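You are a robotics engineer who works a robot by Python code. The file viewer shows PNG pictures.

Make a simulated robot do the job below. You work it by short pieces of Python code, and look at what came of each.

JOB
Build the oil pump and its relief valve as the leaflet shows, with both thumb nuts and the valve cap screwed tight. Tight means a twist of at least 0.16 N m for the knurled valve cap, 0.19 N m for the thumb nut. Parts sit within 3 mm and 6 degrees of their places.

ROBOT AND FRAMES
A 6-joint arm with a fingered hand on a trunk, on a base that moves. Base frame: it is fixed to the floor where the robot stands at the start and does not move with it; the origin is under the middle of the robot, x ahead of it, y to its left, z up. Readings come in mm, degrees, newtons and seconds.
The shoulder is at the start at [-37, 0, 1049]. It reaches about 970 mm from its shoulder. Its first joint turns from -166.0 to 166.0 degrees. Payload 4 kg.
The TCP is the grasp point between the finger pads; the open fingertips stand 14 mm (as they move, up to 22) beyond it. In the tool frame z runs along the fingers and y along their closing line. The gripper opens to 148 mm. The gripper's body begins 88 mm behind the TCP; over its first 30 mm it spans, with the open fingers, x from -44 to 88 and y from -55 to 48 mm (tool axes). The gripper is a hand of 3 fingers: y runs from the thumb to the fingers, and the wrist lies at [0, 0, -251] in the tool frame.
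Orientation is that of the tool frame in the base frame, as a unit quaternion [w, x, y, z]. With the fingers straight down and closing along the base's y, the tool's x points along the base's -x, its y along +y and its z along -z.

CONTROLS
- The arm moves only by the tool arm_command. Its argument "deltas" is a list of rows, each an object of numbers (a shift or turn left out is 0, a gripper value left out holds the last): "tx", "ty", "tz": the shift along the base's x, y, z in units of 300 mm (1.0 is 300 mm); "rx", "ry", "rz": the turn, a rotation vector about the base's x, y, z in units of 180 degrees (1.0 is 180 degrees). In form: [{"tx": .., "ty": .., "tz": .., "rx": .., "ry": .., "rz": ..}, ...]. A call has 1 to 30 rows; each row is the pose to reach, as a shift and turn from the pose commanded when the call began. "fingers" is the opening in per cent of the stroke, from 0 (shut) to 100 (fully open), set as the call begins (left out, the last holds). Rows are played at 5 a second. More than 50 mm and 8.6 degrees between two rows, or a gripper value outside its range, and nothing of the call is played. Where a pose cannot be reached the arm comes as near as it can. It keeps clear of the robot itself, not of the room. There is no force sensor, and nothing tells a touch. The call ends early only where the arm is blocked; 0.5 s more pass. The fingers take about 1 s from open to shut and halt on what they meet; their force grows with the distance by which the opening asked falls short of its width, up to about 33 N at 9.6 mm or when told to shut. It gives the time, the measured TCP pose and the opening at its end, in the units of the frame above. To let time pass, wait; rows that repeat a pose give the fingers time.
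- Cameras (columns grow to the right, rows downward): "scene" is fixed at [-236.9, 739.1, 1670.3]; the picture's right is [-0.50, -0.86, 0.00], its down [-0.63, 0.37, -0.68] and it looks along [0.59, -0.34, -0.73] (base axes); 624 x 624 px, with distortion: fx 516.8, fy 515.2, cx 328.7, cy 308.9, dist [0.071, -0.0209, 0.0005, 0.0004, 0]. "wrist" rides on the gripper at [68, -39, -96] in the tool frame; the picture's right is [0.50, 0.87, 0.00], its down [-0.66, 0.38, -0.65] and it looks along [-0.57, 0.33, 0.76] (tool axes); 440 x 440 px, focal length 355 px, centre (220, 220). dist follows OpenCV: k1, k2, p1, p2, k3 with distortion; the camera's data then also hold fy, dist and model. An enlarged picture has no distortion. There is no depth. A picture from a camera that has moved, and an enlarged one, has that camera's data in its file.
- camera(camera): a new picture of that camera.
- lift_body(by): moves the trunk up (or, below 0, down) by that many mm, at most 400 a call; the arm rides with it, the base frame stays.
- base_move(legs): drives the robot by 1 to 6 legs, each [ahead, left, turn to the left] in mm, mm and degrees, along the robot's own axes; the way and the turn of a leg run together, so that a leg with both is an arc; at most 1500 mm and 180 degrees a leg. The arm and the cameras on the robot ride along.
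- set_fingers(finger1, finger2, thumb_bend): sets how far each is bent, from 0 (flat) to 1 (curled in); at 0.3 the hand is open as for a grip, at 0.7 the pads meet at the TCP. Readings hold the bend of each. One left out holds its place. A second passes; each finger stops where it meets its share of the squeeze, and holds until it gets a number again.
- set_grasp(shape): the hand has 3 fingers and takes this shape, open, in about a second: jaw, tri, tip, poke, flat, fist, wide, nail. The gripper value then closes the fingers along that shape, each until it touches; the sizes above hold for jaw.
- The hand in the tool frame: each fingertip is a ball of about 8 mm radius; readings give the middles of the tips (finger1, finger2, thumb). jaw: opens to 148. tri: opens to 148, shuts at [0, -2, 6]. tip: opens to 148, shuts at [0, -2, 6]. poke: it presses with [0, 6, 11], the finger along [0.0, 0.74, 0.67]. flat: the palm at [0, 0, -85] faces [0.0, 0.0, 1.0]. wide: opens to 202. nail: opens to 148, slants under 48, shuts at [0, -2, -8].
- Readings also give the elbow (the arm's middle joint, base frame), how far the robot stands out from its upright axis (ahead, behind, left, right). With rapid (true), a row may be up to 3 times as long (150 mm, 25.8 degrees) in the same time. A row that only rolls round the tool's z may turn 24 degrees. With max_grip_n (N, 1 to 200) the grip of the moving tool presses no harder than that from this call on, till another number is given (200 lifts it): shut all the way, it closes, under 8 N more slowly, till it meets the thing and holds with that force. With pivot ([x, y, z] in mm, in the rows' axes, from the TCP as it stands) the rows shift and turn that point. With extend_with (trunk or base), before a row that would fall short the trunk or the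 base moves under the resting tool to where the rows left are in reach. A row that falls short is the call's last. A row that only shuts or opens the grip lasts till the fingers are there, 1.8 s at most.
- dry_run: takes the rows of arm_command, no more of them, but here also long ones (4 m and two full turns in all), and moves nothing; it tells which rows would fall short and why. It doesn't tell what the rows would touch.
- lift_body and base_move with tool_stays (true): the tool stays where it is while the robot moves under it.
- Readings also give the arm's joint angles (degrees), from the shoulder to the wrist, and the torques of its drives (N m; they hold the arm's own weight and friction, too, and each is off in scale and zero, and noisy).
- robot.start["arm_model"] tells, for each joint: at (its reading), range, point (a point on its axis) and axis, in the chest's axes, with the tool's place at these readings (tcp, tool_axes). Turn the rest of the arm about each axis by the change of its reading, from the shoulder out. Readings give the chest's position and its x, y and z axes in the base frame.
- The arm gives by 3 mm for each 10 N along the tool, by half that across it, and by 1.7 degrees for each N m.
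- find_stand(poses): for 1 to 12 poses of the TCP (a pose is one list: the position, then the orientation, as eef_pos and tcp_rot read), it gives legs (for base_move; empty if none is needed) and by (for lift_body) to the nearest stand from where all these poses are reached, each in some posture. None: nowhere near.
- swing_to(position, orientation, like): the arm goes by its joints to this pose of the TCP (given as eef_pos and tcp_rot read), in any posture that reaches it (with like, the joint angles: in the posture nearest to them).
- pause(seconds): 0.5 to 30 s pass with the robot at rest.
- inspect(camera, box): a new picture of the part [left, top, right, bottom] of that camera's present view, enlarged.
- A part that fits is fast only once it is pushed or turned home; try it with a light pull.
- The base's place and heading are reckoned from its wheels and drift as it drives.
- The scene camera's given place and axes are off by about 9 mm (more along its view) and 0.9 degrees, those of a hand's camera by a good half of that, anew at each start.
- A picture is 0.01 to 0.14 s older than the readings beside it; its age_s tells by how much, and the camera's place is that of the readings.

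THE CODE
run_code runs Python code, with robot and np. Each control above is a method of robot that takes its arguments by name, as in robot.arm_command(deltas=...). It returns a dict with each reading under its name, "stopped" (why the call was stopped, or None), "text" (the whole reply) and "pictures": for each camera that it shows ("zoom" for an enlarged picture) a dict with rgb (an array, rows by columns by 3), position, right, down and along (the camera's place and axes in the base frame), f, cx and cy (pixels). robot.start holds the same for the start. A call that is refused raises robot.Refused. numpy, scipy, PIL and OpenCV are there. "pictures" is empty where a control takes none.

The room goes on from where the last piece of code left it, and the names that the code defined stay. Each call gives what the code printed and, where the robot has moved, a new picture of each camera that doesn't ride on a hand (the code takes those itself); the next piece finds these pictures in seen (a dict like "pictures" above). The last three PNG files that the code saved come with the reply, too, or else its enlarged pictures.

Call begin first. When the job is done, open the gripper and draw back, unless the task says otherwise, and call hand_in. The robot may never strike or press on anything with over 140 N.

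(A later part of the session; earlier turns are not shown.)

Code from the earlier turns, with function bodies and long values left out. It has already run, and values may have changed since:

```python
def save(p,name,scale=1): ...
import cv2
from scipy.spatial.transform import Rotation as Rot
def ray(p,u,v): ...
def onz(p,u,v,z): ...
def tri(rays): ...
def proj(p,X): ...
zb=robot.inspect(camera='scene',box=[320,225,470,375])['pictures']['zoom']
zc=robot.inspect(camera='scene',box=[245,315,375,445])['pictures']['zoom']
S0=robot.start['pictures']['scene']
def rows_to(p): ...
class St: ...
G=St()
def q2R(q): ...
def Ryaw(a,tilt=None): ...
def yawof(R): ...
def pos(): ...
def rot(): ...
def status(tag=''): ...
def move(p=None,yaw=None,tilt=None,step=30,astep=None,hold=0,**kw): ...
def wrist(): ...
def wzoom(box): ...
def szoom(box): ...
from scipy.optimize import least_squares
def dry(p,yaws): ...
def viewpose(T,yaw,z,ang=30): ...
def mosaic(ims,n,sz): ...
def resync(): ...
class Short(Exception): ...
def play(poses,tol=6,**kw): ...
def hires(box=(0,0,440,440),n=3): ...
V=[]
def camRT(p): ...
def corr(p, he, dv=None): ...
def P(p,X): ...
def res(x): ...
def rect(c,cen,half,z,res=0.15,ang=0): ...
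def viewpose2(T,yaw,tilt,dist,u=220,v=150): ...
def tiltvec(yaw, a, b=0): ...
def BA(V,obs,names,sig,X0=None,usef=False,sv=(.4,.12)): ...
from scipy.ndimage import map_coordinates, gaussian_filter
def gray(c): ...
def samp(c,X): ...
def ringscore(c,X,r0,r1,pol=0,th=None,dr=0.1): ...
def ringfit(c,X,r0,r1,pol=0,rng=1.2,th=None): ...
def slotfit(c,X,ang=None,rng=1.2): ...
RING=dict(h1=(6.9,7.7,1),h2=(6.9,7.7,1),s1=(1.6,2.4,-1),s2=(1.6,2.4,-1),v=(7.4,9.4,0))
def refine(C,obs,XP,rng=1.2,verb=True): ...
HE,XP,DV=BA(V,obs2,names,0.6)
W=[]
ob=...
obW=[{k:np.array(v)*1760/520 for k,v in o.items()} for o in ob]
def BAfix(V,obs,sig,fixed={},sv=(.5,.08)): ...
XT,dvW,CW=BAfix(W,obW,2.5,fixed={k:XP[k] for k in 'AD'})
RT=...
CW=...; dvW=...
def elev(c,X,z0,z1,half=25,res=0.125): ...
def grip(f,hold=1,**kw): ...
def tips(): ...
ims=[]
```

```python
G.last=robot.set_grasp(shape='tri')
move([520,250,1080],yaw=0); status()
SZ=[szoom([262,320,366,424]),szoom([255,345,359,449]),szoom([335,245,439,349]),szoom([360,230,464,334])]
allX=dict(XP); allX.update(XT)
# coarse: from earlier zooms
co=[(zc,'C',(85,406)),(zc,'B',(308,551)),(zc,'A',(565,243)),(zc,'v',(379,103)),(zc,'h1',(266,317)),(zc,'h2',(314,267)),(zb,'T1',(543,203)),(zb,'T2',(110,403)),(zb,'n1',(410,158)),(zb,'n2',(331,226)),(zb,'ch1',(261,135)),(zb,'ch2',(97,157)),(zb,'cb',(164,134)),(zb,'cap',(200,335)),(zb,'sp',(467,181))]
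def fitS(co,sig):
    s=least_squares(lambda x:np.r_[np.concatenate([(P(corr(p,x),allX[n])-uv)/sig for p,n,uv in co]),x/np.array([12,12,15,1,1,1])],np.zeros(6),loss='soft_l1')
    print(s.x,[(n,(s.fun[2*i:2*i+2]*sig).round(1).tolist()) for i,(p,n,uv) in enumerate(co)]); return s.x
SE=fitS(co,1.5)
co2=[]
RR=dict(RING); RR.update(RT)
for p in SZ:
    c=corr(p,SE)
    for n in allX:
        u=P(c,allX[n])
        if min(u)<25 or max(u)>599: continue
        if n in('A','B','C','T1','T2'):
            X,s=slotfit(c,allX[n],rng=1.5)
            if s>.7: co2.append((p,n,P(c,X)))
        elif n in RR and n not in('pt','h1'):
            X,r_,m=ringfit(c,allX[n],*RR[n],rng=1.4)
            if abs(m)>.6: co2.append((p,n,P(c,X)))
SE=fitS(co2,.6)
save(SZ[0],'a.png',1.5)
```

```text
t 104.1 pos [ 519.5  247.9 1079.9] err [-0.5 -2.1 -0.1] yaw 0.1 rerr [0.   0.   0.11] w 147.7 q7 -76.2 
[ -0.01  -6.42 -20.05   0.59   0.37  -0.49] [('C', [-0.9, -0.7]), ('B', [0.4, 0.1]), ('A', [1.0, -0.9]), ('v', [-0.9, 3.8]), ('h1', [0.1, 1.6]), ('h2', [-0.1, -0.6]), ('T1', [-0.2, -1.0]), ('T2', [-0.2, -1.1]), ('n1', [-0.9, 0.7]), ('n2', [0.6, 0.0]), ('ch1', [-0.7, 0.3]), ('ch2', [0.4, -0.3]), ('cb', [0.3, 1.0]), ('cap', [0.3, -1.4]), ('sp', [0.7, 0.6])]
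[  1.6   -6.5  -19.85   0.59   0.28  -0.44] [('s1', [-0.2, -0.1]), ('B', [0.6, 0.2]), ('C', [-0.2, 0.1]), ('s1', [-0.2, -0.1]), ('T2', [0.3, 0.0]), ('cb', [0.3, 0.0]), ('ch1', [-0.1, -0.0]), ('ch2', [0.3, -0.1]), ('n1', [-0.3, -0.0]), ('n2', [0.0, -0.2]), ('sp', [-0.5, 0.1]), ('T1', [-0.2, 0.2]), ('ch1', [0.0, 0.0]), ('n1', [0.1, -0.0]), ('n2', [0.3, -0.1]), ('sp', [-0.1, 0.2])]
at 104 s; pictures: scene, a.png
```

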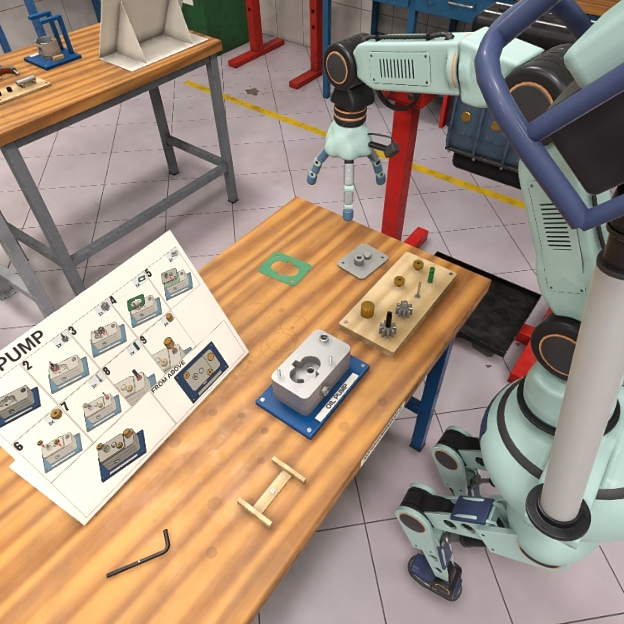

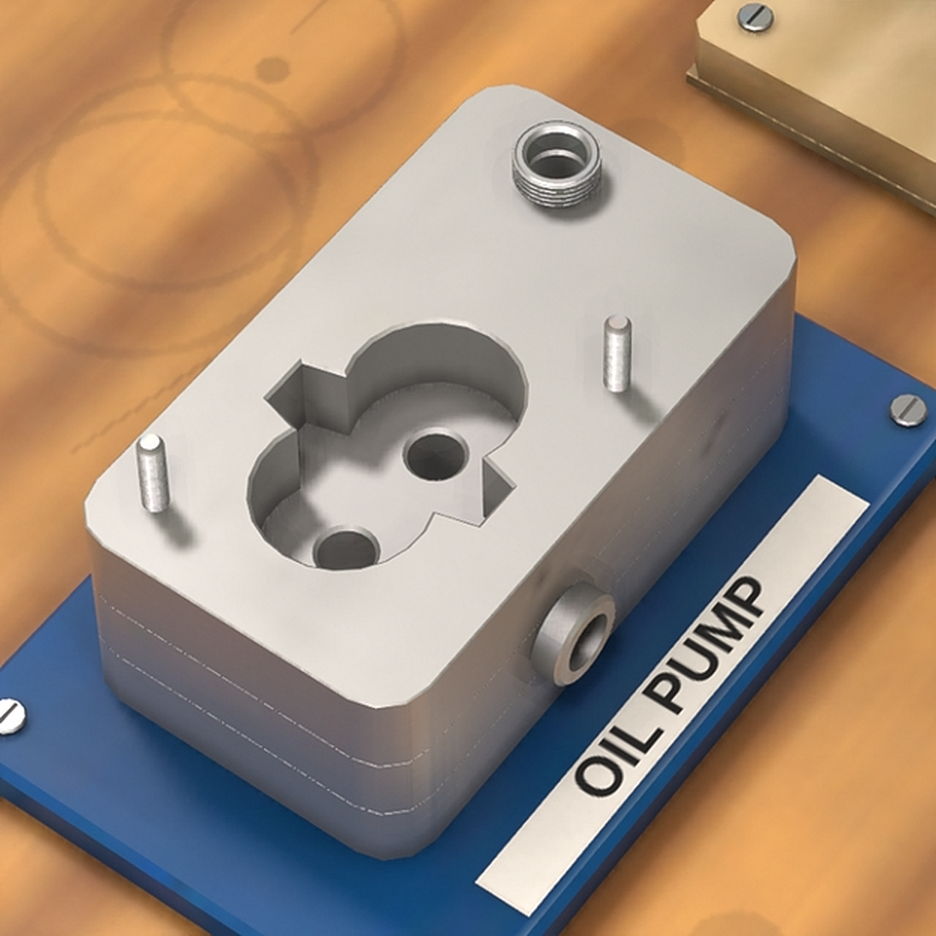

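```python
C=[corr(V[i],HE,DV[i]) for i in range(len(V))]
O=(XP['h1']+XP['h2'])/2; O[2]=0
PA=np.degrees(np.arctan2(*(XP['A']+XP['D']-XP['B']-XP['C'])[1::-1])); RP=Rot.from_euler('z',PA,degrees=True)
def toP(X): return RP.inv().apply(np.array(X)-O)
def frP(X): return RP.apply(np.array(X,float))+O
print(PA,O,{k:toP(v).round(2).tolist() for k,v in XP.items()})
ims=[rect(C[i],frP([22,0,0]),100,889.5,0.25,PA) for i in (6,11,8,9)]
save(mosaic(ims,2,800),'a.png')
```

```text
-65.5442616799288 [287.09 476.69   0.  ] {'A': [109.51, -64.3, 834.88], 'B': [-74.35, -64.24, 834.94], 'C': [-74.31, 49.26, 835.14], 'D': [109.52, 49.33, 834.78], 'h1': [-15.97, 0.01, 869.2], 'h2': [15.97, -0.01, 869.13], 's1': [-41.2, 30.17, 912.19], 's2': [41.2, -30.17, 912.02], 'v': [80.19, 14.13, 898.32]}
at 104 s; pictures: a.png
```

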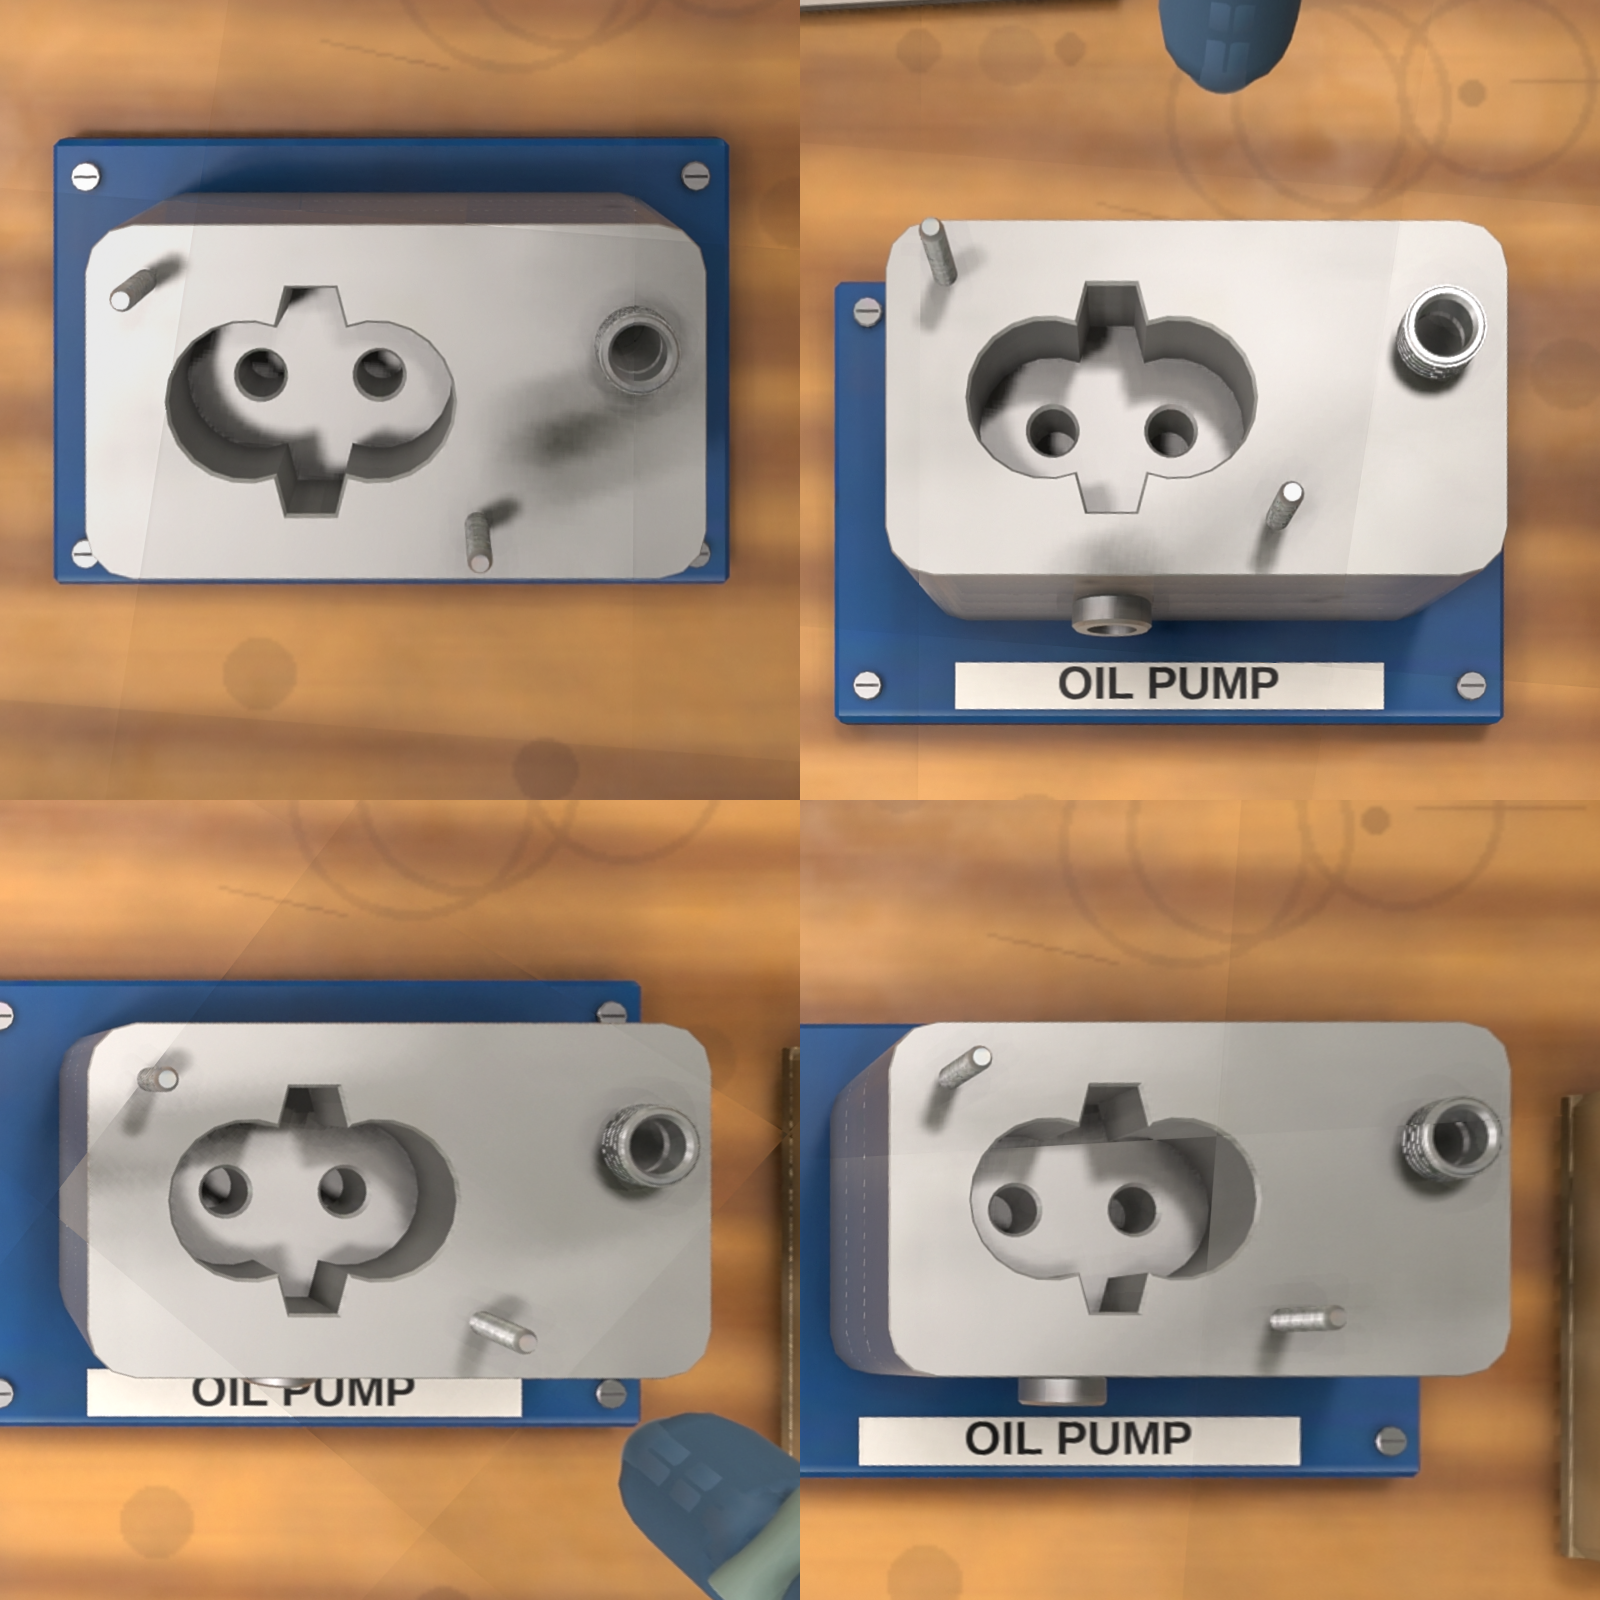

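```python
def colf(c):
    if 'cf' not in c: c['cf']=[gaussian_filter(np.log(c['rgb'][...,k].astype(np.float32)+25),0.8) for k in range(3)]
    return c['cf']
def match(c,pts,tans,rng,thr=0.05,mask=None):
    # returns target px, normals, valid; rng in mm
    uv=P(c,pts); t=P(c,pts+0.2*tans)-uv; t/=np.linalg.norm(t,axis=1,keepdims=True)+1e-9; n=np.stack([-t[:,1],t[:,0]],1)
    sc=c['f']/((pts-c['position'])@c['along']); R=max(3.,float(np.median(sc))*rng)
    s=np.arange(-R-1.5,R+1.6,.5); g2=0
    H,Wd=c['rgb'].shape[:2]
    for ch in colf(c):
        I=0
        for k in(-2,0,2):
            q=uv[:,None,:]+s[None,:,None]*n[:,None,:]+k*t[:,None,:]-.5
            I=I+map_coordinates(ch,[q[...,1],q[...,0]],order=1,mode='nearest')/3
        g2=g2+(I[:,4:]-I[:,:-4])**2/3
    g=np.sqrt(g2); ss=s[2:-2]
    pk=(g[:,1:-1]>=g[:,:-2])&(g[:,1:-1]>g[:,2:])
    w=np.minimum(g[:,1:-1],.25)**.7*pk*np.exp(-.7*(ss[1:-1]/R)**2)+1e-3*g[:,1:-1]*pk
    k=np.argmax(w,1)+1; i=np.arange(len(k)); a,b,d=g[i,k-1],g[i,k],g[i,k+1]
    off=ss[k]+.5*np.clip(.5*(a-d)/(a-2*b+d-1e-9),-.5,.5)
    ok=(b>thr)&(w[i,k-1]>0)&(uv[:,0]>R+2)&(uv[:,0]<Wd-R-2)&(uv[:,1]>R+2)&(uv[:,1]<H-R-2)&(sc>0)
    if mask is not None: ok&=mask
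    return uv+off[:,None]*n,n,ok,sc
def edgefit(fn,x0,sd,rngs=(1.5,.8,.4,.3),sig=.1,verb=True,xp=None,thr=.05):
    x=np.array(x0,float); xp=x.copy() if xp is None else np.array(xp,float); sd=np.array(sd,float)
    for rng in rngs:
        M=[match(it[0],it[1],it[2],rng,thr,it[3] if len(it)>3 else None) for it in fn(x)]
        s_=max(sig,rng/5)
        def res(y):
            out=[(((P(it[0],it[1])-m[0])*m[1]).sum(1)/m[3])[m[2]]/s_ for it,m in zip(fn(y),M)]
            r=np.concatenate(out); r=np.sign(r)*np.sqrt(np.log1p(r**2))
            return np.r_[r*.5,(y-xp)/sd]
        s=least_squares(res,x,x_scale=sd,max_nfev=25); x=s.x
    e=[(((P(it[0],it[1])-m[0])*m[1]).sum(1)/m[3]) for it,m in zip(fn(x),M)]
    inl=[int(((abs(a)<.15)&m[2]).sum()) for a,m in zip(e,M)]
    cov=np.sqrt(np.diag(np.linalg.inv(s.jac.T@s.jac)))
    if verb: print('x',x,'sd',cov,'inl',inl if len(inl)<8 else sum(inl),'/',[len(a) for a in e] if len(inl)<8 else sum(len(a) for a in e))
    G.fit=(fn(x),M,e); return x
def draw(c,pts,col=(255,0,0),im=None,r=1):
    im=c['rgb'].copy() if im is None else im
    for u in P(c,np.array(pts).reshape(-1,3)):
        if abs(u).max()<1e4: cv2.circle(im,(int((u[0]-.5)*16),int((u[1]-.5)*16)),int(r*16),col,-1,cv2.LINE_AA,4)
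    return im
def drawfit(k=None,r=1.5):
    its,M,e=G.fit; ims={}
    for it,m,a in zip(its,M,e):
        key=id(it[0]['rgb']); im=ims.setdefault(key,it[0]['rgb'].copy()); good=(abs(a)<.15)&m[2]
        vis=it[3] if len(it)>3 and it[3] is not None else np.ones(len(a),bool)
        draw(it[0],it[1][good],(0,255,0),im,r); draw(it[0],it[1][~good&vis],(255,0,0),im,r)
    return list(ims.values())
def seg(a,b,n):
    a=np.array(a,float);b=np.array(b,float); t=(np.arange(n)+.5)/n
    return a+(b-a)*t[:,None],np.tile((b-a)/np.linalg.norm(b-a),(n,1))
def arc(c,r,a0=0,a1=360,n=36):
    t=np.radians(a0+(a1-a0)*(np.arange(n)+.5)/n); z=0*t
    return np.array(c,float)+r*np.stack([np.cos(t),np.sin(t),z],1),np.stack([-np.sin(t),np.cos(t),z],1)
def cat(L): return np.vstack([l[0] for l in L]),np.vstack([l[1] for l in L])
def pumpmodel(m):
    x0,x1,yy,zt,lx0,lx1,ly0,ly1,lz,pr,ny=m
    D={}
    D['outline']=cat([seg([x0+13,yy,zt],[x1-13,yy,zt],40),seg([x0+13,-yy,zt],[x1-13,-yy,zt],40),seg([x0,-yy+13,zt],[x0,yy-13,zt],24),seg([x1,-yy+13,zt],[x1,yy-13,zt],24)])
    D['label']=cat([seg([lx0+2,ly0,lz],[lx1-2,ly0,lz],25),seg([lx0+2,ly1,lz],[lx1-2,ly1,lz],25),seg([lx0,ly0+1,lz],[lx0,ly1-1,lz],6),seg([lx1,ly0+1,lz],[lx1,ly1-1,lz],6)])
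    D['pocket']=cat([arc([-16,0,zt],pr,75,285,36),arc([16,0,zt],pr,-105,105,36),seg([-5,ny,zt],[5,ny,zt],6),seg([-5,-ny,zt],[5,-ny,zt],6)])
    return D
c=C[11]; print([toP(onz(c,*P(c,frP(np.r_[22+(u-400)*.25,(400-v)*.25,889.5])),833.3)) for u,v in [(155,662),(584,709)]])
def fn(m):
    a,b=cat(list(pumpmodel(m).values())); return [(c,frP(a),RP.apply(b)) for c in C]
l0,l1=[toP(onz(c,*P(c,frP(np.r_[22+(u-400)*.25,(400-v)*.25,889.5])),833.3)) for u,v in [(155,662),(584,709)]]
for c in C: colf(c)
PM=edgefit(fn,[-56.2,99.3,44.2,887.5,l0[0],l1[0],l1[1],l0[1],833.3,20.3,29],[2]*11)
ims=drawfit(); save(np.hstack([ims[0][:1000,100:1500],]),'a.png')
```

```text
[array([-48.01, -56.99, 833.3 ]), array([ 82.98, -71.34, 833.3 ])]
x [-56.26  98.44  44.2  890.53 -47.82  83.03 -71.43 -57.14 833.45  19.38  28.06] sd [0.01 0.02 0.01 0.02 0.03 0.04 0.02 0.02 0.04 0.01 0.03] inl 2470 / 3836
at 104 s; pictures: a.png
```

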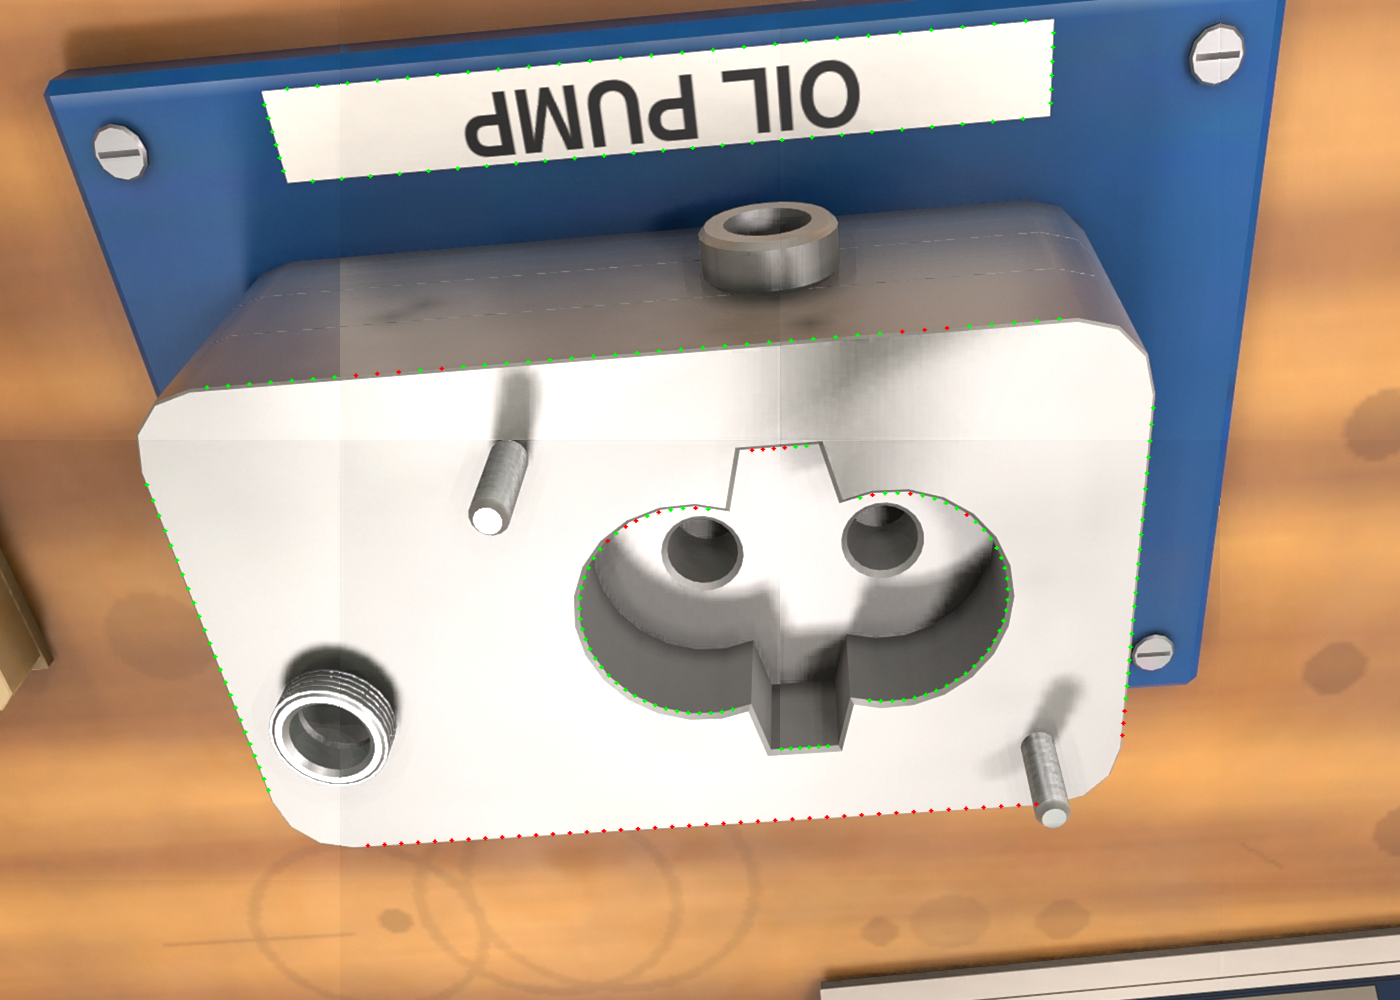

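```python
def pumpmodel(m):
    x0,x1,yy,zt,lx0,lx1,ly0,ly1,lz,pr,ny,c1,c2=m
    D={}
    def outl(e,z): return cat([seg([x0+13,yy+e,z],[x1-13,yy+e,z],40),seg([x0+13,-yy-e,z],[x1-13,-yy-e,z],40),seg([x0-e,-yy+13,z],[x0-e,yy-13,z],24),seg([x1+e,-yy+13,z],[x1+e,yy-13,z],24)])
    def pock(e,z): return cat([arc([-16,0,z],pr+e,75,285,36),arc([16,0,z],pr+e,-105,105,36),seg([-5,ny+e,z],[5,ny+e,z],6),seg([-5,-ny-e,z],[5,-ny-e,z],6)])
    D['outline']=cat([outl(-c1,zt),outl(0,zt-c1)])
    D['label']=cat([seg([lx0+2,ly0,lz],[lx1-2,ly0,lz],25),seg([lx0+2,ly1,lz],[lx1-2,ly1,lz],25),seg([lx0,ly0+1,lz],[lx0,ly1-1,lz],6),seg([lx1,ly0+1,lz],[lx1,ly1-1,lz],6)])
    D['pocket']=cat([pock(c2,zt),pock(0,zt-c2)])
    return D
PM=edgefit(fn,[-56.3,98.5,44.25,891.15,-47.82,83.03,-71.43,-57.14,833.45,19.38,28.06,.4,.7],[1]*13,rngs=(.35,.3,.25),sig=.07)
MOD=pumpmodel(PM)
MOD['studs']=cat([arc(toP(XP['s1']),2.03,n=24),arc(toP(XP['s2']),2.03,n=24)])
MOD['holes']=cat([arc(toP(XP['h1']),7.28,n=30),arc(toP(XP['h2']),7.28,n=30)])
def fnv(m): return [(c,*cat([arc(m[:3],m[3]),arc(m[:3],m[4])])) for c in C]
vv=edgefit(fnv,[*XP['v'],7.85,9.0],[1,1,1,.5,.5],rngs=(.5,.4,.3)); print(toP(vv[:3]))
MOD['valve']=cat([arc(toP(vv[:3]),vv[3]),arc(toP(vv[:3]),vv[4])])
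MOD['screws']=cat([seg(toP(XP[k])+[-3,s,0],toP(XP[k])+[3,s,0],6) for k in 'ABCD' for s in(-.55,.55)]+[arc(toP(XP[k]),4.3,n=12) for k in 'ABCD'])
save(np.hstack([elev(C[i],XP['v'],875,912,half=15,res=.07) for i in (3,4,0,12)]),'a.png')
```

```text
x [-56.21  98.23  44.01 891.05 -47.82  83.03 -71.43 -57.14 833.43  19.44  28.13   0.04   0.78] sd [0.01 0.01 0.01 0.01 0.02 0.03 0.01 0.01 0.03 0.01 0.01 0.01 0.01] inl 4696 / 6804
x [333.2  409.32 899.16   7.7    8.87] sd [0.02 0.02 0.03 0.01 0.02] inl 632 / 1008
[ 80.41  14.08 899.16]
at 104 s; pictures: a.png
```

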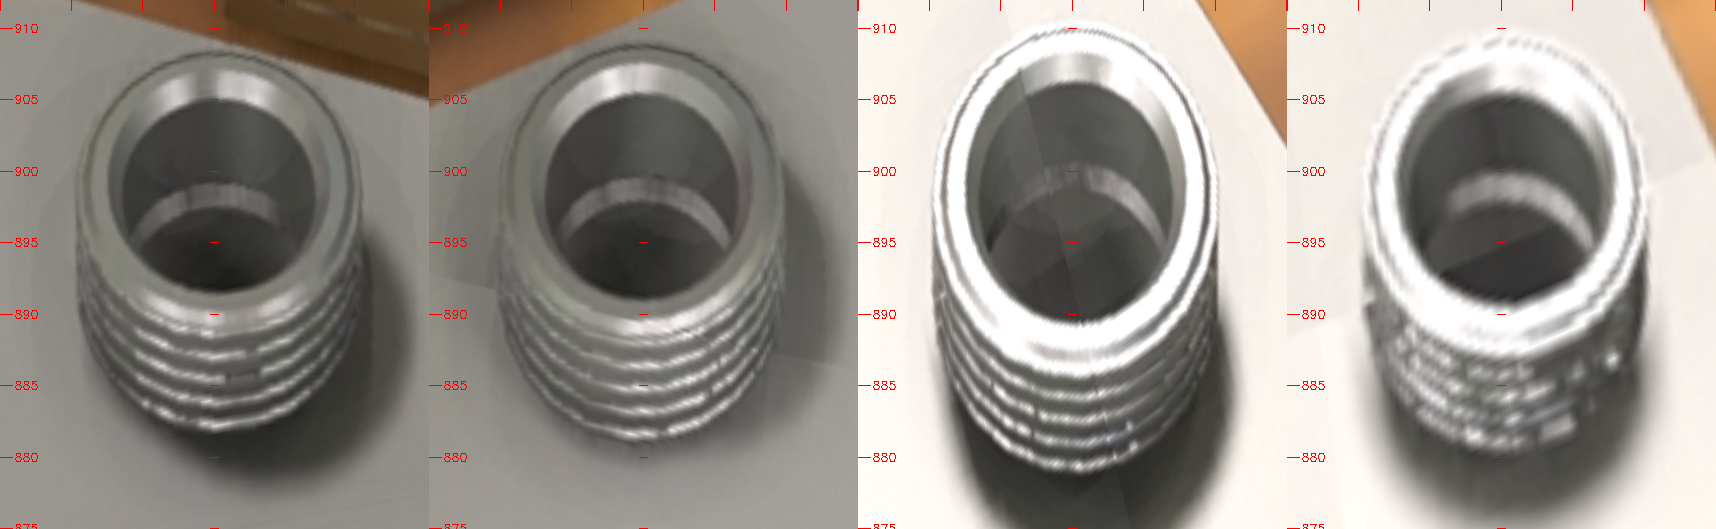

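```python
XP['v']=vv[:3].copy()
TIPCOL=None
def locate(p,keys=('outline','label','pocket','studs','holes','valve','screws'),dv0=None,verb=False,rngs=(2.5,1.5,.8,.4,.3),extra=None):
    a,b=cat([MOD[k] for k in keys]); a=frP(a); b=RP.apply(b); colf(p)
    if extra is not None: a,b=cat([(a,b),extra])
    dv=edgefit(lambda x:[(corr(p,HE,x),a,b)],np.zeros(6) if dv0 is None else dv0,[1,1,1,.12,.12,.12],rngs=rngs,verb=verb,xp=np.zeros(6))
    c=corr(p,HE,dv); c['dv']=dv; c['T']=p['tcp']+dv[:3]; c['TR']=Rot.from_rotvec(np.radians(dv[3:]))*p['R']; c['inl']=int(((abs(G.fit[2][0])<.15)&G.fit[1][0][2]).sum())
    return c
move([300,470,1010],yaw=60,fingers=15.); move([280.5,491.2,960]); status()
def rep(tag=''):
    c=locate(hires((0,0,440,440),2)); print(tag,'cmd',G.p,'read-cmd',pos()-G.p,'true-cmd',c['T']-G.p,'rot',(c['TR']*G.R.inv()).as_rotvec(degrees=True),'dv',c['dv'],c['inl']); return c
c=rep(); save(drawfit()[0],'a.png')
for d in [(0,0,-5),(0,0,-5),(.5,0,0),(.5,0,0),(.5,0,0),(-.5,0,0),(-.5,0,0),(0,.5,0),(0,.5,0),(0,-1,0),(0,0,-5),(0,0,0),(0,0,10)]:
    move(G.p+d); c=rep(str(d))
```

```text
t 107.6 pos [280.7 489.7 960.4] err [ 0.2 -1.5  0.4] yaw 59.7 rerr [-0.26 -0.02 -0.25] w 23.0 q7 -87.6 
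 cmd [280.5 491.2 960. ] read-cmd [ 0.2 -1.5  0.4] true-cmd [ 0.55 -1.28 -0.63] rot [-0.27 -0.08 -0.25] dv [ 0.35  0.22 -1.03 -0.01 -0.07  0.  ] 374
(0, 0, -5) cmd [280.5 491.2 955. ] read-cmd [-0.7 -1.  -0.2] true-cmd [-1.24  1.02  0.23] rot [-0.18 -0.05 -0.17] dv [-0.54  2.02  0.43  0.08 -0.03  0.09] 372
(0, 0, -5) cmd [280.5 491.2 950. ] read-cmd [ 0.6 -0.5  0. ] true-cmd [ 0.94 -0.62 -1.01] rot [-0.15 -0.16 -0.22] dv [ 0.34 -0.12 -1.01  0.05 -0.05  0.03] 364
(0.5, 0, 0) cmd [281.  491.2 950. ] read-cmd [ 0.  -0.6  0. ] true-cmd [ 0.33 -0.68 -0.98] rot [-0.15 -0.16 -0.22] dv [ 0.33 -0.08 -0.98  0.05 -0.05  0.03] 364
(0.5, 0, 0) cmd [281.5 491.2 950. ] read-cmd [-0.5 -2.1  0.4] true-cmd [-1.54 -2.04  0.57] rot [-0.2  -0.08 -0.22] dv [-1.04  0.06  0.17 -0.    0.03  0.03] 360
(0.5, 0, 0) cmd [282.  491.2 950. ] read-cmd [-0.5 -0.6 -0.4] true-cmd [-0.42 -1.06 -2.23] rot [-0.21 -0.1  -0.25] dv [ 0.08 -0.46 -1.83  0.05 -0.09  0.01] 359
(-0.5, 0, 0) cmd [281.5 491.2 950. ] read-cmd [-0.6 -1.1 -0.3] true-cmd [ 0.17  0.32 -0.41] rot [-0.13 -0.18 -0.25] dv [ 0.77  1.42 -0.11  0.07 -0.06  0.01] 361
(-0.5, 0, 0) cmd [281.  491.2 950. ] read-cmd [-0.1 -1.1 -0.3] true-cmd [ 0.67  0.28 -0.4 ] rot [-0.13 -0.18 -0.25] dv [ 0.77  1.38 -0.1   0.07 -0.07  0.01] 363
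(0, 0.5, 0) cmd [281.  491.7 950. ] read-cmd [-0.8 -1.2  0.9] true-cmd [-1.02 -0.6   0.39] rot [-0.16 -0.17 -0.2 ] dv [-0.22  0.6  -0.51  0.04 -0.06  0.06] 364
(0, 0.5, 0) cmd [281.  492.2 950. ] read-cmd [-0.9 -1.2  0.1] true-cmd [-1.16 -1.77 -0.45] rot [-0.22 -0.09 -0.2 ] dv [-0.26 -0.57 -0.55  0.04 -0.08  0.05] 366
(0, -1, 0) cmd [281.  491.2 950. ] read-cmd [-1.2 -1.2  0.4] true-cmd [-0.79 -2.3   0.24] rot [-0.18 -0.15 -0.22] dv [ 0.41 -1.1  -0.16  0.02 -0.03  0.04] 364
(0, 0, -5) cmd [281.  491.2 945. ] read-cmd [-1.6 -1.3 -1.1] true-cmd [-0.56 -1.05 -1.3 ] rot [-0.14 -0.09 -0.17] dv [ 1.04  0.25 -0.2   0.12 -0.08  0.09] 357
(0, 0, 0) cmd [281.  491.2 945. ] read-cmd [-1.6 -1.4 -0.8] true-cmd [-0.48 -1.09 -1.09] rot [-0.13 -0.09 -0.17] dv [ 1.12  0.31 -0.29  0.13 -0.08  0.09] 362
(0, 0, 10) cmd [281.  491.2 955. ] read-cmd [-0.5 -1.1  0.2] true-cmd [-1.02 -0.35  0.43] rot [-0.13 -0.16 -0.27] dv [-0.52  0.75  0.23  0.07 -0.05 -0.01] 375
at 114 s; pictures: scene, a.png
```

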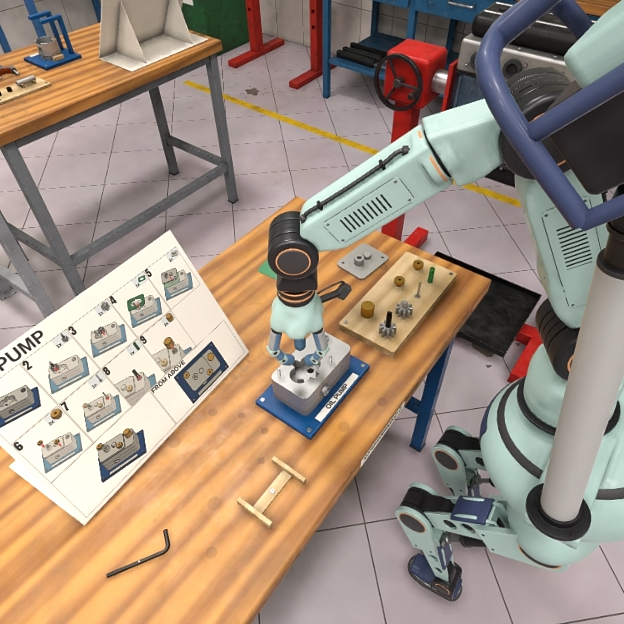

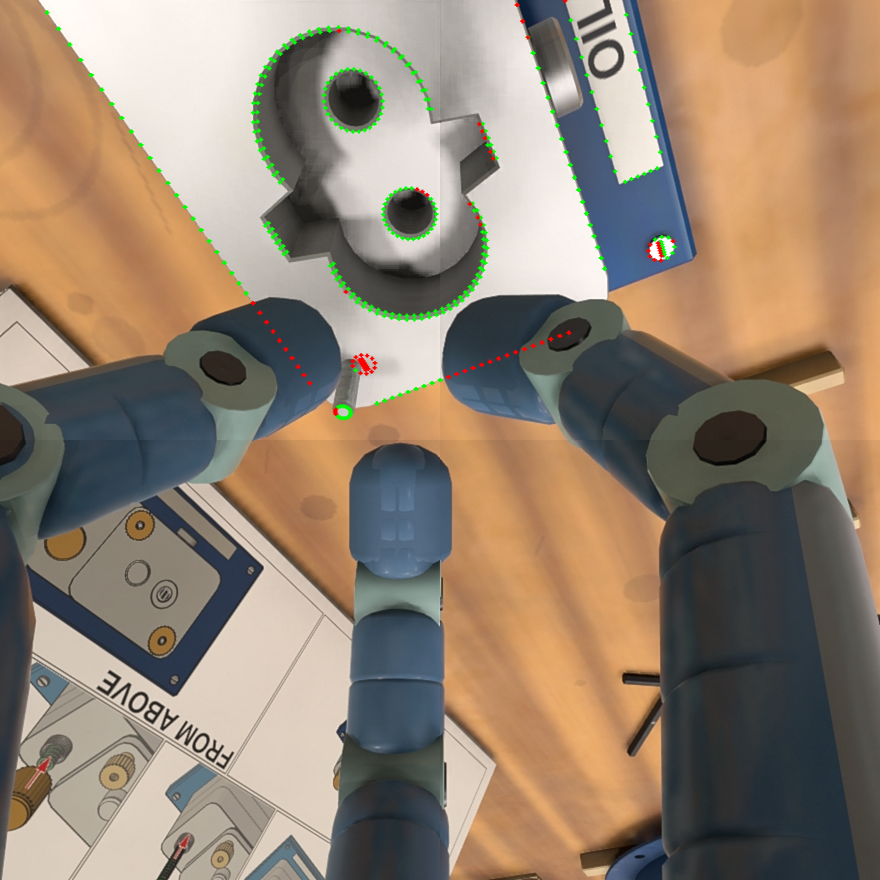

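```python
def handshot():
    z=szoom([250,275,354,379]); return z
h0=handshot()
def shift(z,z0=None,box=(150,90,400,330)):
    z0=h0 if z0 is None else z0
    a=cv2.cvtColor(z0['rgb'],cv2.COLOR_RGB2GRAY).astype(np.float32); b=cv2.cvtColor(z['rgb'],cv2.COLOR_RGB2GRAY).astype(np.float32)
    m=np.zeros(a.shape,np.uint8); m[box[1]:box[3],box[0]:box[2]]=1
    w=np.eye(2,3,dtype=np.float32); cc,w=cv2.findTransformECC(b,a,w,cv2.MOTION_TRANSLATION,(3,100,1e-6),m,3); return -w[:,2]*880/z['f']
Sc=corr(S0,SE)
c0=rep('ref')
def rep2(tag):
    c=locate(hires((0,0,440,440),2)); d=c['T']-G.p; d0=c['T']-c0['T']
    print(tag,'t',G.last['time'],'read',pos()-G.p,'true',d,'pred scene',np.array([d0@Sc['right'],d0@Sc['down']]),'seen',shift(handshot(),box=(200,100,370,300)),'chest',G.last['chest position'],G.last['joint angles']); return c
for k in range(3):
    G.last=robot.pause(seconds=0.5); rep2('pause')
G.last=robot.pause(seconds=3); rep2('pause3')
for d in [(1,0,0),(-1,0,0),(0,1,0),(0,-1,0),(0,0,2),(0,0,-2)]:
    move(G.p+d); rep2(str(d)); G.last=robot.pause(seconds=1); rep2('  pause')
save(h0,'a.png')
```

```text
ref cmd [281.  491.2 955. ] read-cmd [-0.5 -1.1  0.2] true-cmd [-1.02 -0.35  0.43] rot [-0.13 -0.16 -0.26] dv [-0.52  0.75  0.23  0.07 -0.05 -0.01] 373
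pause t 114.4 read [-0.4 -1.   0.1] true [-0.82 -0.08  0.21] pred scene [-0.33  0.11] seen [-0.56  0.21] chest [-5.9, 97.4, 1053.7] [-33.4, 11.3, 0.0, 107.8, -7.3, 52.7, -87.6]
pause t 114.9 read [-0.4 -1.   0.1] true [-0.75 -0.11  0.22] pred scene [-0.34  0.06] seen [-0.52  0.22] chest [-6.0, 97.4, 1053.7] [-33.4, 11.3, 0.0, 107.8, -7.3, 52.7, -87.6]
pause t 115.4 read [-0.4 -1.   0.1] true [-0.76 -0.11  0.22] pred scene [-0.33  0.06] seen [-0.52  0.22] chest [-6.0, 97.4, 1053.7] [-33.4, 11.3, 0.0, 107.8, -7.3, 52.7, -87.6]
pause3 t 118.4 read [-0.4 -1.   0.1] true [-0.75 -0.11  0.22] pred scene [-0.34  0.06] seen [-0.51  0.21] chest [-6.0, 97.4, 1053.7] [-33.4, 11.3, 0.0, 107.8, -7.3, 52.7, -87.6]
(1, 0, 0) t 118.8 read [ 0.1 -1.  -0.7] true [ 0.91 -1.54 -1.89] pred scene [-0.46 -0.7 ] seen [-1.49 -0.59] chest [-5.9, 97.4, 1053.7] [-33.3, 11.4, 0.0, 107.6, -7.3, 52.8, -87.8]
  pause t 119.8 read [ 0.1 -1.  -0.7] true [ 0.93 -1.54 -1.93] pred scene [-0.47 -0.68] seen [-1.56 -0.6 ] chest [-6.0, 97.4, 1053.7] [-33.3, 11.4, 0.0, 107.6, -7.3, 52.7, -87.8]
(-1, 0, 0) t 120.2 read [-1.  -1.   0.5] true [-0.63 -1.    0.39] pred scene [ 0.37 -0.46] seen [-0.59  0.17] chest [-6.0, 97.4, 1053.7] [-33.4, 11.3, 0.0, 107.8, -7.3, 52.7, -87.6]
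  pause t 121.2 read [-1.  -1.   0.5] true [-0.77 -1.11  0.43] pred scene [ 0.54 -0.44] seen [-0.5  0.2] chest [-6.0, 97.4, 1053.7] [-33.4, 11.3, 0.0, 107.8, -7.3, 52.7, -87.6]
(0, 1, 0) t 121.7 read [-0.7 -1.4 -0.1] true [ 0.19 -0.78 -0.07] pred scene [-1.1  -0.22] seen [-1.64  0.98] chest [-6.0, 97.4, 1053.7] [-33.5, 11.4, 0.0, 107.6, -7.4, 52.8, -87.5]
  pause t 122.7 read [-0.7 -1.4 -0.1] true [ 0.19 -0.72 -0.1 ] pred scene [-1.15 -0.17] seen [-1.65  0.97] chest [-6.0, 97.4, 1053.7] [-33.5, 11.4, 0.0, 107.6, -7.3, 52.7, -87.5]
(0, -1, 0) t 123.4 read [-1.7 -1.2  0.2] true [-1.26 -0.47  0.68] pred scene [ 0.23 -0.07] seen [-0.82  0.25] chest [-6.0, 97.4, 1053.7] [-33.4, 11.3, 0.0, 107.8, -7.3, 52.7, -87.6]
  pause t 124.4 read [-1.5 -0.9  0.2] true [-1.13 -0.23  0.7 ] pred scene [-0.05 -0.08] seen [-0.93  0.26] chest [-6.0, 97.4, 1053.7] [-33.4, 11.3, 0.0, 107.7, -7.3, 52.7, -87.6]
(0, 0, 2) t 124.8 read [-0.7 -0.5 -0.4] true [-0.34 -0.47 -0.16] pred scene [-0.22 -1.44] seen [-0.88 -1.31] chest [-6.0, 97.3, 1053.7] [-33.4, 11.2, 0.0, 107.6, -7.3, 53.0, -87.7]
  pause t 125.8 read [-0.7 -0.4 -0.4] true [-0.28 -0.39 -0.18] pred scene [-0.33 -1.44] seen [-0.99 -1.3 ] chest [-6.0, 97.4, 1053.7] [-33.4, 11.2, 0.0, 107.6, -7.3, 53.0, -87.7]
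(0, 0, -2) t 126.3 read [-0.9 -0.8  0.3] true [-0.54 -0.6   0.22] pred scene [-0.03 -0.25] seen [-1.01  0.29] chest [-5.9, 97.4, 1053.7] [-33.4, 11.3, 0.0, 107.7, -7.3, 52.7, -87.6]
  pause t 127.3 read [-0.9 -0.9  0.3] true [-0.48 -0.68  0.23] pred scene [ 0.01 -0.33] seen [-0.91  0.27] chest [-6.0, 97.4, 1053.7] [-33.4, 11.3, 0.0, 107.7, -7.3, 52.7, -87.6]
at 127 s; pictures: scene, a.png
```

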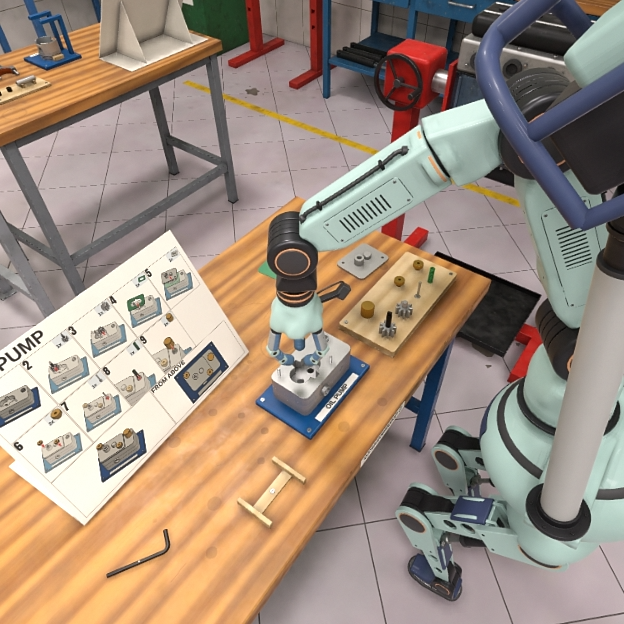

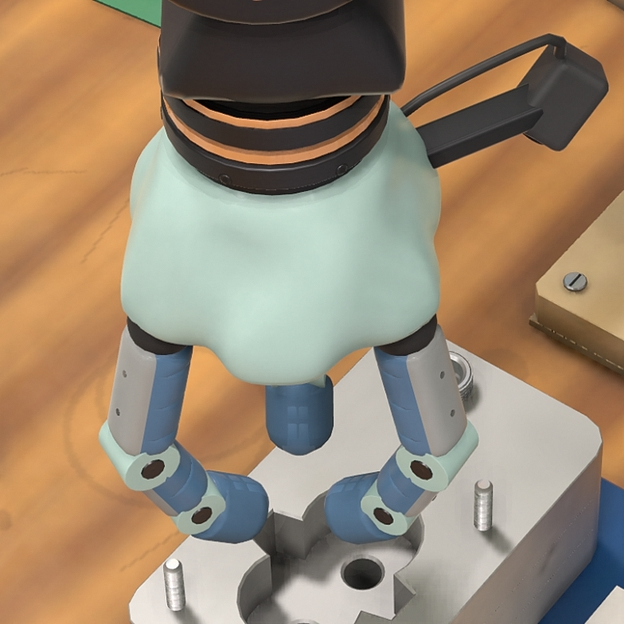

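```python
allV=V+W
offs=np.array([v['R'].inv().apply(v['position']-v['tcp']) for v in allV]); print(offs.mean(0),offs.std(0))
Rs=Rot.concatenate([v['R'].inv()*Rot.from_matrix(camRT(v)[0]) for v in allV]); Rn=Rs.mean(); print((Rn.inv()*Rs).as_rotvec(degrees=True).std(0)); print(Rn.as_matrix().round(4))
tn=offs.mean(0)
TC=tn+Rn.apply(HE[:3]); RC=Rn*Rot.from_rotvec(np.radians(HE[3:]))
print('camera in tool',TC)
def toolpose(c):
    R=Rot.from_matrix(camRT(c)[0])*RC.inv(); return c['position']-R.apply(TC),R
for c in C+CW:
    T,R=toolpose(c); print('true-cmd',T-c['cmd'],'true-read',T-c['tcp'],'rot',(R*c['cR'].inv()).as_rotvec(degrees=True),'yaw %.0f'%yawof(R))
def locate(p,keys=('outline','label','pocket','studs','holes','valve','screws'),dv0=None,verb=False,rngs=(2.5,1.5,.8,.4,.3),extra=None):
    a,b=cat([MOD[k] for k in keys]); a=frP(a); b=RP.apply(b); colf(p)
    if extra is not None: a,b=cat([(a,b),extra])
    dv=edgefit(lambda x:[(corr(p,HE,x),a,b)],np.zeros(6) if dv0 is None else dv0,[1,1,1,.12,.12,.12],rngs=rngs,verb=verb,xp=np.zeros(6))
    c=corr(p,HE,dv); c['dv']=dv; c['T'],c['TR']=toolpose(c); c['inl']=int(((abs(G.fit[2][0])<.15)&G.fit[1][0][2]).sum())
    return c
c=rep()
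for d in [(0,0,-5),(0,0,-5),(.5,0,0),(.5,0,0),(.5,0,0),(-.5,0,0),(-.5,0,0),(0,.5,0),(0,.5,0),(0,-1,0),(0,0,-5),(0,0,10)]:
    move(G.p+d,hold=2); c=rep(str(d))
```

```text
[ 67.83 -39.02 -96.33] [1.09 1.16 0.88]
[0.06 0.07 0.08]
[[ 0.5  -0.66 -0.57]
 [ 0.87  0.38  0.33]
 [ 0.   -0.65  0.76]]
camera in tool [ 74.4  -33.02 -97.53]
true-cmd [ 0.4  -0.23 -0.34] true-read [-0.32  1.73 -0.34] rot [-0.03 -0.03 -0.18] yaw -10
true-cmd [-0.39 -0.27 -0.38] true-read [ 1.67  1.37 -0.18] rot [0.13 0.16 0.16] yaw 50
true-cmd [ 0.99  0.21 -0.17] true-read [0.16 0.89 0.23] rot [-0.07  0.23  0.21] yaw 110
true-cmd [-0.84 -0.6   0.3 ] true-read [0.58 0.22 0.8 ] rot [-0.04 -0.19  0.07] yaw -70
true-cmd [ 0.13 -0.73 -0.32] true-read [-0.53  0.53  0.08] rot [-0.25 -0.1   0.02] yaw -130
true-cmd [ 0.24  0.17 -0.58] true-read [ 0.46  0.11 -0.88] rot [-0.18  0.18  0.13] yaw 170
true-cmd [ 0.55  0.34 -0.06] true-read [ 0.58  2.27 -1.21] rot [ 0.03  0.01 -0.09] yaw 168
true-cmd [0.2  0.19 0.74] true-read [1.04 0.88 1.21] rot [-0.12  0.01  0.19] yaw 170
true-cmd [-0.05  0.61 -0.16] true-read [0.05 2.38 0.23] rot [-0.24 -0.26 -0.02] yaw -130
true-cmd [-1.45 -0.3  -0.11] true-read [ 0.04 -0.4   1.7 ] rot [-0.03 -0.01  0.17] yaw -100
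true-cmd [-0.1  -0.67 -0.43] true-read [-0.41  0.98 -0.04] rot [-0.34  0.03  0.05] yaw -69
true-cmd [-0.99 -0.98 -0.51] true-read [0.01 1.08 0.72] rot [ 0.24  0.04 -0.01] yaw -12
true-cmd [-1.26 -0.87  0.46] true-read [0.32 0.57 0.37] rot [ 0.2  -0.25  0.09] yaw -10
true-cmd [-0.02 -0.45 -0.37] true-read [ 0.2   0.8  -0.82] rot [-0.08  0.15 -0.17] yaw 51
true-cmd [ 0.89 -0.71 -0.63] true-read [ 0.5   0.27 -0.83] rot [ 0.28 -0.36 -0.23] yaw -5
true-cmd [ 0.58 -0.29 -0.28] true-read [ 2.08  1.19 -0.98] rot [ 0.14 -0.24 -0.17] yaw -5
true-cmd [ 0.55 -0.85 -0.41] true-read [ 0.13  0.05 -0.41] rot [-0.21  0.01  0.04] yaw -95
true-cmd [-0.58 -0.54  0.22] true-read [ 0.51 -0.04  0.22] rot [-0.28 -0.19  0.2 ] yaw -95
true-cmd [-0.71 -1.49 -0.87] true-read [-0.32  0.73 -0.97] rot [-0.45 -0.01 -0.28] yaw 175
true-cmd [-0.29 -1.93 -0.61] true-read [ 0.4  -0.81 -1.21] rot [-0.05  0.12 -0.16] yaw 175
 cmd [281.  491.2 955. ] read-cmd [-0.9 -0.9  0.3] true-cmd [-0.02  0.28 -0.56] rot [-0.12 -0.06 -0.07] dv [ 0.42  0.22 -0.07 -0.   -0.01  0.04] 372
(0, 0, -5) cmd [281.  491.2 950. ] read-cmd [-0.4 -0.4  0.5] true-cmd [ 0.09  0.43 -0.6 ] rot [-0.12 -0.08 -0.09] dv [ 0.05  1.15 -0.26  0.04 -0.    0.04] 361
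(0, 0, -5) cmd [281.  491.2 945. ] read-cmd [-1.6 -0.7  0.1] true-cmd [-0.07  0.29 -0.94] rot [-0.15 -0.04 -0.06] dv [ 0.65 -0.42 -1.51 -0.01 -0.04 -0.02] 369
(0.5, 0, 0) cmd [281.5 491.2 945. ] read-cmd [-2.  -0.6  0.3] true-cmd [-0.55  0.37 -0.71] rot [-0.12 -0.07 -0.06] dv [ 0.63 -0.5  -1.43 -0.01 -0.05 -0.02] 362
(0.5, 0, 0) cmd [282.  491.2 945. ] read-cmd [ 0.4 -2.6 -0.2] true-cmd [-0.18 -0.1  -0.66] rot [-0.14 -0.07 -0.08] dv [ 0.15  0.38 -0.07  0.06 -0.03 -0.02] 364
(0.5, 0, 0) cmd [282.5 491.2 945. ] read-cmd [-0.1 -2.6 -0.3] true-cmd [-0.68 -0.12 -0.69] rot [-0.13 -0.06 -0.07] dv [ 0.15  0.36 -0.1   0.06 -0.02 -0.02] 365
(-0.5, 0, 0) cmd [282.  491.2 945. ] read-cmd [ 0.4 -2.6 -0.3] true-cmd [-0.19 -0.11 -0.69] rot [-0.14 -0.07 -0.08] dv [ 0.14  0.36 -0.1   0.06 -0.02 -0.02] 366
(-0.5, 0, 0) cmd [281.5 491.2 945. ] read-cmd [ 0.9 -2.6 -0.3] true-cmd [ 0.32 -0.11 -0.67] rot [-0.14 -0.07 -0.08] dv [ 0.15  0.36 -0.08  0.06 -0.02 -0.03] 366
(0, 0.5, 0) cmd [281.5 491.7 945. ] read-cmd [-0.9 -2.8  0.4] true-cmd [-0.6  -0.06 -0.67] rot [-0.16 -0.08 -0.08] dv [ 0.13  1.07 -0.43  0.07 -0.07  0.1 ] 363
(0, 0.5, 0) cmd [281.5 492.2 945. ] read-cmd [-0.9 -0.9 -0.4] true-cmd [-0.1   0.27 -0.68] rot [-0.16 -0.08 -0.1 ] dv [ 0.49  0.05 -0.68  0.04  0.05  0.03] 367
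(0, -1, 0) cmd [281.5 491.2 945. ] read-cmd [-1.1 -1.3 -0.9] true-cmd [ 0.3  -0.11 -0.66] rot [-0.12 -0.07 -0.08] dv [ 0.58 -0.45 -0.26  0.   -0.04  0.03] 367
(0, 0, -5) cmd [281.5 491.2 940. ] read-cmd [-0.4 -1.4 -0.1] true-cmd [ 0.3  -0.11 -0.84] rot [-0.15 -0.06 -0.09] dv [ 0.38 -0.02 -0.91 -0.01 -0.05  0.11] 357
(0, 0, 10) cmd [281.5 491.2 950. ] read-cmd [ 0.2 -0.9 -0.6] true-cmd [-0.12  0.2  -0.34] rot [-0.14 -0.09 -0.09] dv [ 0.36  2.11 -1.33  0.08 -0.08  0.04] 360
at 136 s; pictures: scene, 818_zoom.png, 819_zoom.png, 820_zoom.png
```

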